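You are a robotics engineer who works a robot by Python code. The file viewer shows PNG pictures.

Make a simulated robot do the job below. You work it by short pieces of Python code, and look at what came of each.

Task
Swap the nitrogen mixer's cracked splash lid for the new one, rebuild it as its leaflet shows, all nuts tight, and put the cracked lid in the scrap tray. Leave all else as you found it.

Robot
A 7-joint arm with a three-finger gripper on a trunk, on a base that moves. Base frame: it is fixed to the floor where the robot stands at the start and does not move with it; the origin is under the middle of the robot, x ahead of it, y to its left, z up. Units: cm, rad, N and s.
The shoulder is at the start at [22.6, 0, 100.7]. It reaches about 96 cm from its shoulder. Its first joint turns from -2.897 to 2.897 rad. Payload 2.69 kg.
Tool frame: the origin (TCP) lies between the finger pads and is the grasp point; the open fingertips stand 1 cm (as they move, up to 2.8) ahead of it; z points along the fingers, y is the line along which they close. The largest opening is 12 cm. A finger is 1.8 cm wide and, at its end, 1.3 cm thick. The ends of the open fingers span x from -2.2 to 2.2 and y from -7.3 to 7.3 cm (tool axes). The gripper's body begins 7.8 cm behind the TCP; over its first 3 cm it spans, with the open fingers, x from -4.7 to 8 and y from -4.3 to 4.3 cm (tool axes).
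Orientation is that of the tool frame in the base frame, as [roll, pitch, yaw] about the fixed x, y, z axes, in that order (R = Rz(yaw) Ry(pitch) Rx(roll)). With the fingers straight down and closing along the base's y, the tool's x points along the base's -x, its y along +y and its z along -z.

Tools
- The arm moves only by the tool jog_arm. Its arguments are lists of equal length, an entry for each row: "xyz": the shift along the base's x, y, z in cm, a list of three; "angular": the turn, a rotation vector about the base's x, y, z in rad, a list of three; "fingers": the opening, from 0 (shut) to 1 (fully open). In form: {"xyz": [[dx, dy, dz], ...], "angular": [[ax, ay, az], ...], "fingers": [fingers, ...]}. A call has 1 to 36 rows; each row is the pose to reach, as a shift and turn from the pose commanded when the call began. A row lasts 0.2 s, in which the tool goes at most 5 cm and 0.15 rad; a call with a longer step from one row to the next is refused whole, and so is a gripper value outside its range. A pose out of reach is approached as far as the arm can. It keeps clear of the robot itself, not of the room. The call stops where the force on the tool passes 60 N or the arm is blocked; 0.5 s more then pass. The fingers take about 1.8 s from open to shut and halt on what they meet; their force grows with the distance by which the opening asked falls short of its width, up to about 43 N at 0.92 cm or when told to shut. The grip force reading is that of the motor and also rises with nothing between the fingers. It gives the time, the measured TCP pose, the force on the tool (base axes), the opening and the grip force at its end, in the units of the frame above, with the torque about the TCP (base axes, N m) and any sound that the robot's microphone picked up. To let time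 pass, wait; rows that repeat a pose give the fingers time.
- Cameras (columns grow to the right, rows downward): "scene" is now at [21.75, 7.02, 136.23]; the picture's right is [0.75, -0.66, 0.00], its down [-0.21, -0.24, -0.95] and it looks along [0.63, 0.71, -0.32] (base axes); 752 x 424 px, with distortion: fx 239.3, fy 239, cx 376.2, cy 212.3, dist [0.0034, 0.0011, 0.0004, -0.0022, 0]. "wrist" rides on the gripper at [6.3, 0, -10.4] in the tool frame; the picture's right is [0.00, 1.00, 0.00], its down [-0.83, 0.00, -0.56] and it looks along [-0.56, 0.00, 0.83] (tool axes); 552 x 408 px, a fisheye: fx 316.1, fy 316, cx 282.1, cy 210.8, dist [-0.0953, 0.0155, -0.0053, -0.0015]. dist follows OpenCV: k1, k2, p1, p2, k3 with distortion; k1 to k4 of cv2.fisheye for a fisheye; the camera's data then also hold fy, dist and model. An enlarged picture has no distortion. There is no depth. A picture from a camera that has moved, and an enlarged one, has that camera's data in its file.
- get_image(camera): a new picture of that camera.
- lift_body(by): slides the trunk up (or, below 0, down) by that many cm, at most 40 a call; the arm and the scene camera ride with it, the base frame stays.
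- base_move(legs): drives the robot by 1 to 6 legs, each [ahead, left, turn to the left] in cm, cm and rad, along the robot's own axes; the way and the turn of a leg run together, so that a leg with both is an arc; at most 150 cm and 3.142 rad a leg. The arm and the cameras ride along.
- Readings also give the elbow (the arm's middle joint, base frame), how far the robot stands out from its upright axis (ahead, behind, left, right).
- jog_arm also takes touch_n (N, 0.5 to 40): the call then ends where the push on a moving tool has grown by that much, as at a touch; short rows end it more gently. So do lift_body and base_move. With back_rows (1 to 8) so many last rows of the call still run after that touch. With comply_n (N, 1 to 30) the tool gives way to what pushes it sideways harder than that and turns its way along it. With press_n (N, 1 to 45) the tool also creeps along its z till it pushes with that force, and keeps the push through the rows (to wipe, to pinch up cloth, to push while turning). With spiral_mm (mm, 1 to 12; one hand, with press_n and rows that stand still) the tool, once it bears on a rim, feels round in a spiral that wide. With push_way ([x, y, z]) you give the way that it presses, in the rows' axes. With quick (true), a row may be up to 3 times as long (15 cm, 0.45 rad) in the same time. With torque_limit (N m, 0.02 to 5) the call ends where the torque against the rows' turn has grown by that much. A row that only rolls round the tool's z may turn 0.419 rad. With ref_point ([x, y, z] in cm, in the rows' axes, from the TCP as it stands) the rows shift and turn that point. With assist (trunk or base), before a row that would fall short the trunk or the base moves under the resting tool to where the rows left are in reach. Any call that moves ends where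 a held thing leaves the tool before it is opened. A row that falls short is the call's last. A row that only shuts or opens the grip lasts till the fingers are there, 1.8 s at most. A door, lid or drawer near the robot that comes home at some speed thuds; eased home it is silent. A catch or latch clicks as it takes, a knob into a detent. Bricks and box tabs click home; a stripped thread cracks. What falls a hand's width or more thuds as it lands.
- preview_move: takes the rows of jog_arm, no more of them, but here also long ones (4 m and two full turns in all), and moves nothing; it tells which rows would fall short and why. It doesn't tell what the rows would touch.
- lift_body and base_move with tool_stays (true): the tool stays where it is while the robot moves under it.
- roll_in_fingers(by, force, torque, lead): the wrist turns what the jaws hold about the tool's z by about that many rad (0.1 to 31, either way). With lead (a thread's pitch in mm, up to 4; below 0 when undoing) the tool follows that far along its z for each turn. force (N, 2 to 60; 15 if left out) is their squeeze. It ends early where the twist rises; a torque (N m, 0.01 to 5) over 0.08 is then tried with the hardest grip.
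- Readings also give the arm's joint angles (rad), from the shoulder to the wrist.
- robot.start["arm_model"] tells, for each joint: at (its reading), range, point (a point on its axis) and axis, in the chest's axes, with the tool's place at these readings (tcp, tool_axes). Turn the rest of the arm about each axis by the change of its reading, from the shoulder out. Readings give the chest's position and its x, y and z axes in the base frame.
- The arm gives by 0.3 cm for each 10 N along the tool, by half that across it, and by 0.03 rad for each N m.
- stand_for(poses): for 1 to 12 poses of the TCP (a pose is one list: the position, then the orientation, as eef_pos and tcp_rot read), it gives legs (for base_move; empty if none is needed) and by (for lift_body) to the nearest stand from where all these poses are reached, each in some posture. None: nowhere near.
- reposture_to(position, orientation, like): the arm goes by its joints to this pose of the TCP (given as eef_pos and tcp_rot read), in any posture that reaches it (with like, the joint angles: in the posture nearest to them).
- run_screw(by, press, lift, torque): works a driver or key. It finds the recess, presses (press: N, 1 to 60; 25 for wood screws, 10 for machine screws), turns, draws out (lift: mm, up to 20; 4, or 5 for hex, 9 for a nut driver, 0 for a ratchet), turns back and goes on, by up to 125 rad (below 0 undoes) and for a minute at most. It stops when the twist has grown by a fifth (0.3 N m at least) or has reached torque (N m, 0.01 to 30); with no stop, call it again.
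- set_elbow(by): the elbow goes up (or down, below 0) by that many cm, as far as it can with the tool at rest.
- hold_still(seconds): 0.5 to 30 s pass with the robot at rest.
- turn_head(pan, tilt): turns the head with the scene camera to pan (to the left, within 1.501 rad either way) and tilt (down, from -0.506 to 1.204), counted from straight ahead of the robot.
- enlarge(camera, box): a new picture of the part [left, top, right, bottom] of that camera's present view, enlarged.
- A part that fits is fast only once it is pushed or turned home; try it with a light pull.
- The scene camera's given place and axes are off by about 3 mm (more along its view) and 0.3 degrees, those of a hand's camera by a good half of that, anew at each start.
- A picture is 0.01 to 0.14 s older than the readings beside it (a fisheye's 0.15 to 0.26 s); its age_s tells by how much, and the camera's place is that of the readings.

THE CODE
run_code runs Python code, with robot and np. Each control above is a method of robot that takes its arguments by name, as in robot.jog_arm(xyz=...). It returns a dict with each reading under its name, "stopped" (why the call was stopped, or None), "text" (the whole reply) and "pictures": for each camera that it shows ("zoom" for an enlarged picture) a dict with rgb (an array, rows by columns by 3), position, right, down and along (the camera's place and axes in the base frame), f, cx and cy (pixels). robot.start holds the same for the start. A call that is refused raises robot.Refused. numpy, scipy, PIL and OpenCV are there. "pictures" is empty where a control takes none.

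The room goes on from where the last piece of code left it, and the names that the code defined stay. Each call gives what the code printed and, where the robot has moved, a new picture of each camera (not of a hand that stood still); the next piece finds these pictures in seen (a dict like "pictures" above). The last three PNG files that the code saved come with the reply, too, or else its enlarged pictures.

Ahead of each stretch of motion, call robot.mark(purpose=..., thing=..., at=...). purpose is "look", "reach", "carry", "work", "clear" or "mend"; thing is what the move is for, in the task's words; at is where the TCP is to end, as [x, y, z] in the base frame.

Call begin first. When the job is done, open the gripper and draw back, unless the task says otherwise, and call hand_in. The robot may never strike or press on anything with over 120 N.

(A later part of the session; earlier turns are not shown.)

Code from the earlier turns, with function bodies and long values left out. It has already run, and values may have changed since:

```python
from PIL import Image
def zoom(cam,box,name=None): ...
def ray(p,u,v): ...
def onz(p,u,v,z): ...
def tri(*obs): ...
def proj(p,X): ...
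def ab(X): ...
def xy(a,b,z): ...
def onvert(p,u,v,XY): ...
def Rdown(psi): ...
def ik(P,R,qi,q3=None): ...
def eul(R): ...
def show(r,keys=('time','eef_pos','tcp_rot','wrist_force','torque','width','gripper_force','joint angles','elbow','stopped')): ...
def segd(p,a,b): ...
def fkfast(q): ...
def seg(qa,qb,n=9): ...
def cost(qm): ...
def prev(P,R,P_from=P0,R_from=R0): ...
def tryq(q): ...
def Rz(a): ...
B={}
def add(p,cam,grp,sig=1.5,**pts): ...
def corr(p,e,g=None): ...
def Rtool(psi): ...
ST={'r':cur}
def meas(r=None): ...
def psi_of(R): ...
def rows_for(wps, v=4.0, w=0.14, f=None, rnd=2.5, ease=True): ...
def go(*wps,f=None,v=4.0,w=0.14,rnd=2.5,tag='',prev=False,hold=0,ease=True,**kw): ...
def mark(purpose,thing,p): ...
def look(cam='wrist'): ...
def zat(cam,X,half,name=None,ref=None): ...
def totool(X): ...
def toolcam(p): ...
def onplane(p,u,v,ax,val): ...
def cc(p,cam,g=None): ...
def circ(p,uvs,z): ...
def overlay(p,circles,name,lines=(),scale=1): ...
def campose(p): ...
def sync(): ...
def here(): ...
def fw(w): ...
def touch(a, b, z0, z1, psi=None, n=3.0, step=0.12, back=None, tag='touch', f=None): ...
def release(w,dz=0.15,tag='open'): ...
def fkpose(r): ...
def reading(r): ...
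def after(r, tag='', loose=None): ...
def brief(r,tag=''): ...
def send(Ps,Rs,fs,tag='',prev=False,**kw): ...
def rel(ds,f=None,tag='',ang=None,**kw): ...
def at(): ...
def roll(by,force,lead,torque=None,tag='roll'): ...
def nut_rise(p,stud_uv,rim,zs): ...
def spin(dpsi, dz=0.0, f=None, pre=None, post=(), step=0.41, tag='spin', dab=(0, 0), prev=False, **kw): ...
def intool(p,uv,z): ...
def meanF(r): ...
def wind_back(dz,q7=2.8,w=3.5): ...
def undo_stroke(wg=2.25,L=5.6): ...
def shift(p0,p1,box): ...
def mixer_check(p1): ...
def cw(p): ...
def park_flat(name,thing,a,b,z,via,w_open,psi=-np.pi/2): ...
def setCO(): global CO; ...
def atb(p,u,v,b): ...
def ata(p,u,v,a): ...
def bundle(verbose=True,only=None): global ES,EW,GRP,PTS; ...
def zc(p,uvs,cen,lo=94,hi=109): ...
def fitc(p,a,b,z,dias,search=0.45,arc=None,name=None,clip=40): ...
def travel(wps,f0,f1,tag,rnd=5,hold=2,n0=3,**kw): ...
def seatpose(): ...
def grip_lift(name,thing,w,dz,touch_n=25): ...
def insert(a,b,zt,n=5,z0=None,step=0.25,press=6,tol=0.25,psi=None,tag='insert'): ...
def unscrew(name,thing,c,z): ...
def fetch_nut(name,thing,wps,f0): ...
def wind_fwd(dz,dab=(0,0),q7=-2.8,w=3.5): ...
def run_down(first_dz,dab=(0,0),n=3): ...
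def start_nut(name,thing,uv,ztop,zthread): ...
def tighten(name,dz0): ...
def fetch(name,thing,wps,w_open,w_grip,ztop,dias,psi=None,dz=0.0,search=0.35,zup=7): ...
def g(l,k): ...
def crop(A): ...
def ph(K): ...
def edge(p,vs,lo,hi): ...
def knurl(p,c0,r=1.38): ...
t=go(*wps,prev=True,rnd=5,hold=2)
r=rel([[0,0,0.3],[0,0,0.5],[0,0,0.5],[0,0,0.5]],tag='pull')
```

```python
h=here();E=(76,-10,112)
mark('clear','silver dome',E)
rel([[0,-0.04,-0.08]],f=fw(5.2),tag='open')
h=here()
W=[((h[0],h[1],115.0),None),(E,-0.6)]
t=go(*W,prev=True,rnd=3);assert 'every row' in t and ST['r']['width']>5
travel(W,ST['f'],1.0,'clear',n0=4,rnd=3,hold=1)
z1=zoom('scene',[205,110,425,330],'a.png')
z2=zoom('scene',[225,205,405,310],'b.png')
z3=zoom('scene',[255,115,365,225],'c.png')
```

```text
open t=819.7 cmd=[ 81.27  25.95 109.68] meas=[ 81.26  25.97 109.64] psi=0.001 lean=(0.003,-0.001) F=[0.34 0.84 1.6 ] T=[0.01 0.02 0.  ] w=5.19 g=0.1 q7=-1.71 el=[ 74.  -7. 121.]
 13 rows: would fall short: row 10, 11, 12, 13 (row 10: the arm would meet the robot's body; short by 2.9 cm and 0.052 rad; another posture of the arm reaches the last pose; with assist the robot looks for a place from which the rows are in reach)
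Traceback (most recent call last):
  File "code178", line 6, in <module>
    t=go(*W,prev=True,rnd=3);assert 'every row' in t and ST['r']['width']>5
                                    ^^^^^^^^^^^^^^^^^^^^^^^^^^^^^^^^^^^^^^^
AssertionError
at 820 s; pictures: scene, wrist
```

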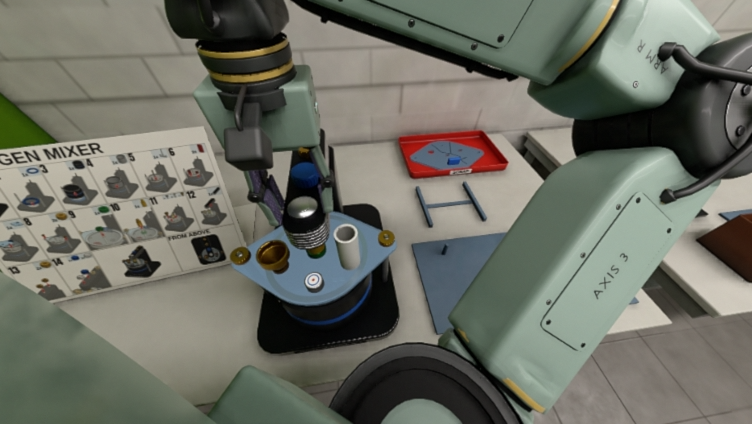

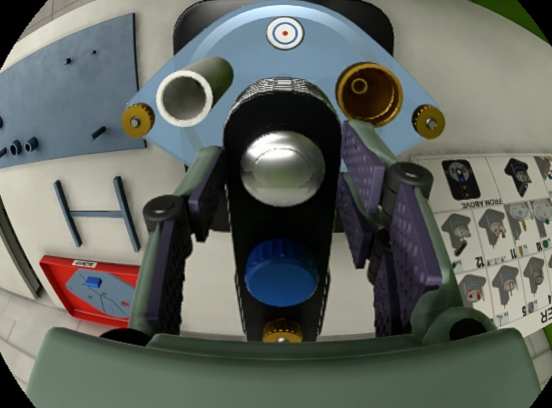

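```python
h=here();E=(82,-10,106)
W=[((h[0],h[1],115.0),None),((83,6,113),-0.4),(E,-0.9)]
t=go(*W,prev=True,rnd=3);assert 'every row' in t
mark('clear','silver dome',E)
travel(W,ST['f'],1.0,'clear',n0=4,rnd=3,hold=1)
z1=zoom('scene',[205,110,425,360],'a.png')
z2=zoom('scene',[225,205,405,310],'b.png')
z3=zoom('scene',[255,115,365,235],'c.png')
```

```text
13 rows: every row is in reach
clear t=822.7 cmd=[ 82.01 -10.01 105.98] meas=[ 82.06 -10.07 105.93] psi=-0.903 lean=(0.001,0.006) F=[ 0.29 -0.08 -0.8 ] T=[ 0.03  0.   -0.02] w=12.02 g=0.1 q7=-1.97 el=[ 50. -16. 115.]
at 823 s; pictures: scene, wrist, a.png, b.png, c.png
```

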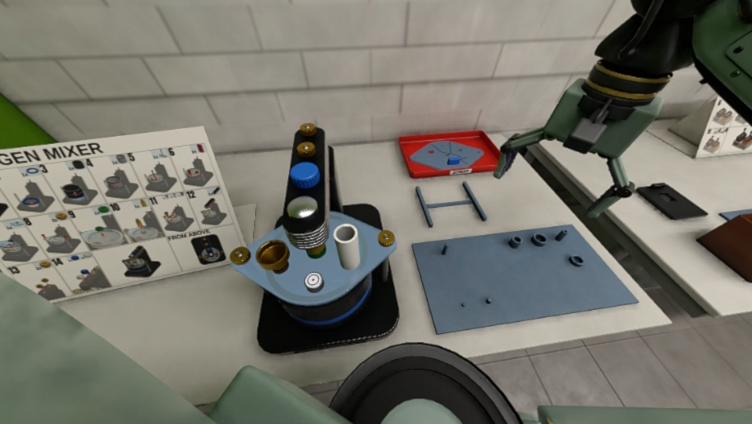

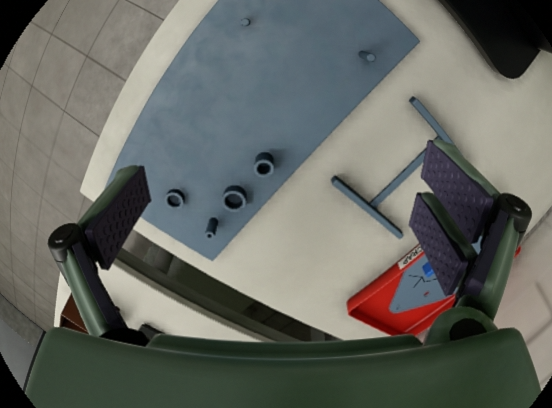

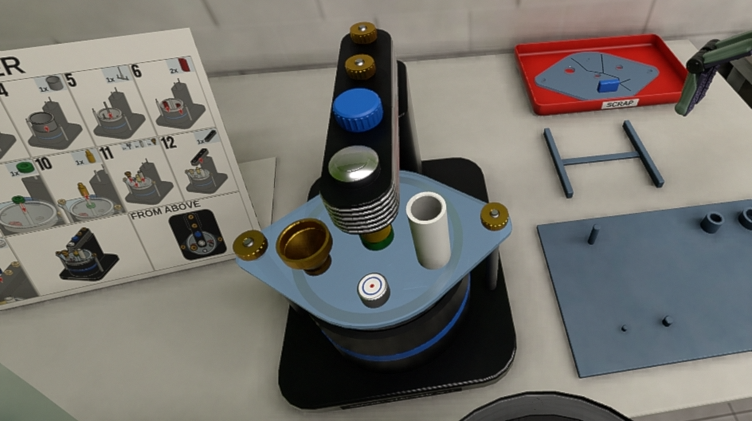

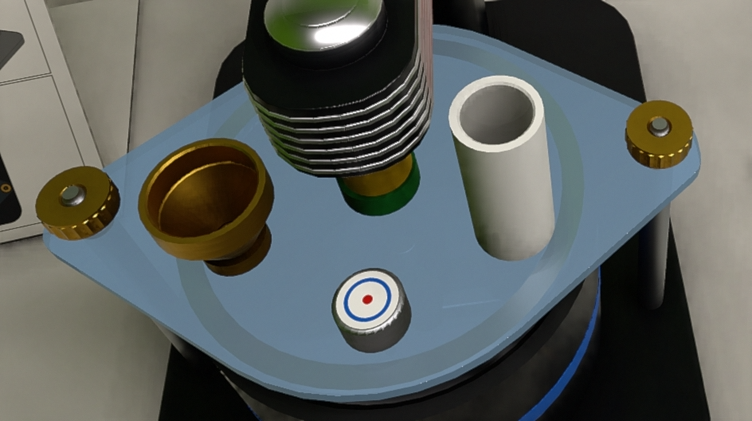

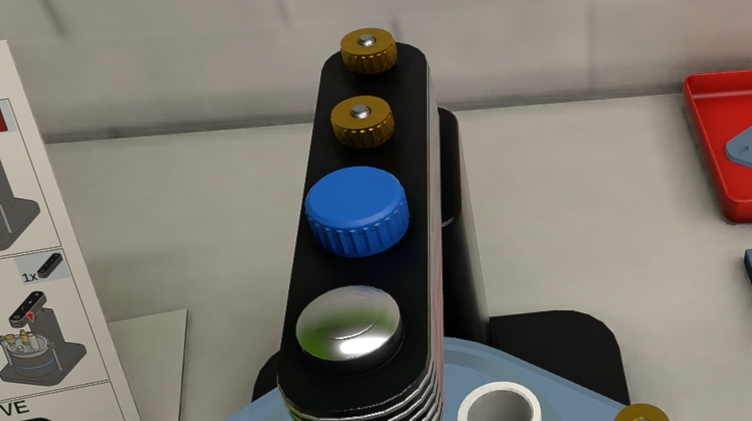

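```python
print(B.keys())
ims=[Image.fromarray(B[k]['rgb']) for k in ('lid','arm')]
im=Image.new('RGB',(752*2,421));im.paste(ims[0],(0,0));im.paste(ims[1],(752,0));im.save('a.png')
zl=zoom('scene',[0,190,240,310]);zt=zoom('scene',[385,120,520,190]);zf=zoom('scene',[110,225,240,290]);zn=zoom('scene',[280,120,340,160])
im=Image.new('RGB',(752*2,421*2))
for i,z in enumerate((zl,zf,zt,zn)): im.paste(Image.fromarray(z['rgb']),((i%2)*752,(i//2)*421))
im.save('b.png')
try: print(mixer_check(z2))
except Exception as e: print('ERR',e)
```

```text
dict_keys(['lid', 'arm', 'leaf', 'new', 'mat', 'leaf2', 'w_sock', 'w_peg', 'w_new'])
nL [0.95 1.74] 0.91 [-0.02  0.01  0.  ]
nR [-0.5   1.82] 0.88 [-0.02  0.01  0.  ]
therm [-1.86  0.82] 0.99 [0.02 0.09 0.  ]
base [-0.08  2.08] 1.0 [-0.08  0.01  0.  ]
None
at 823 s; pictures: a.png, b.png
```

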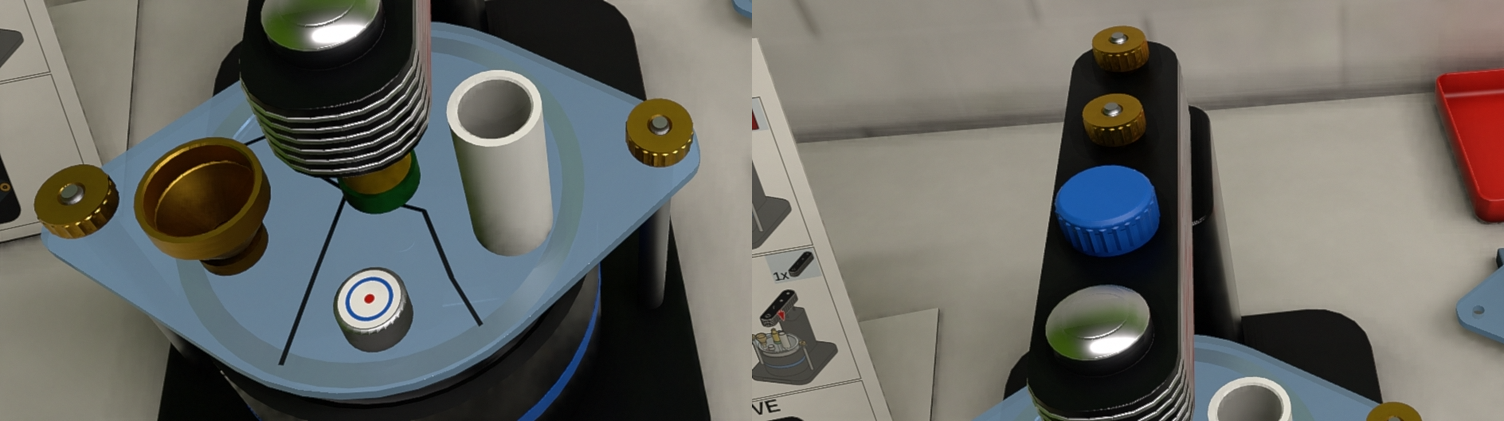

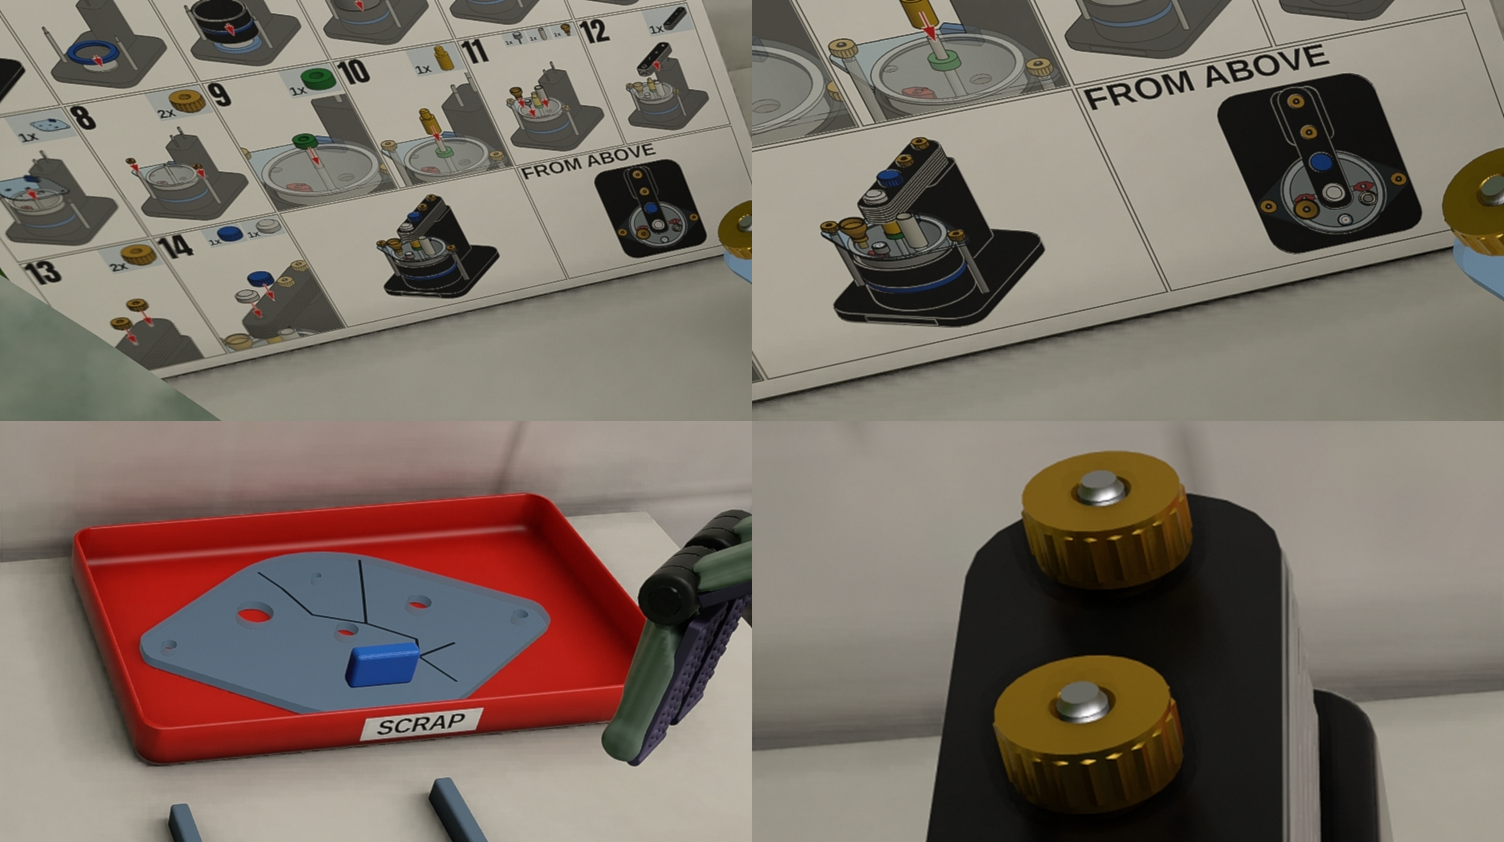

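Request:
hand_in()

```text
Handed in.
```

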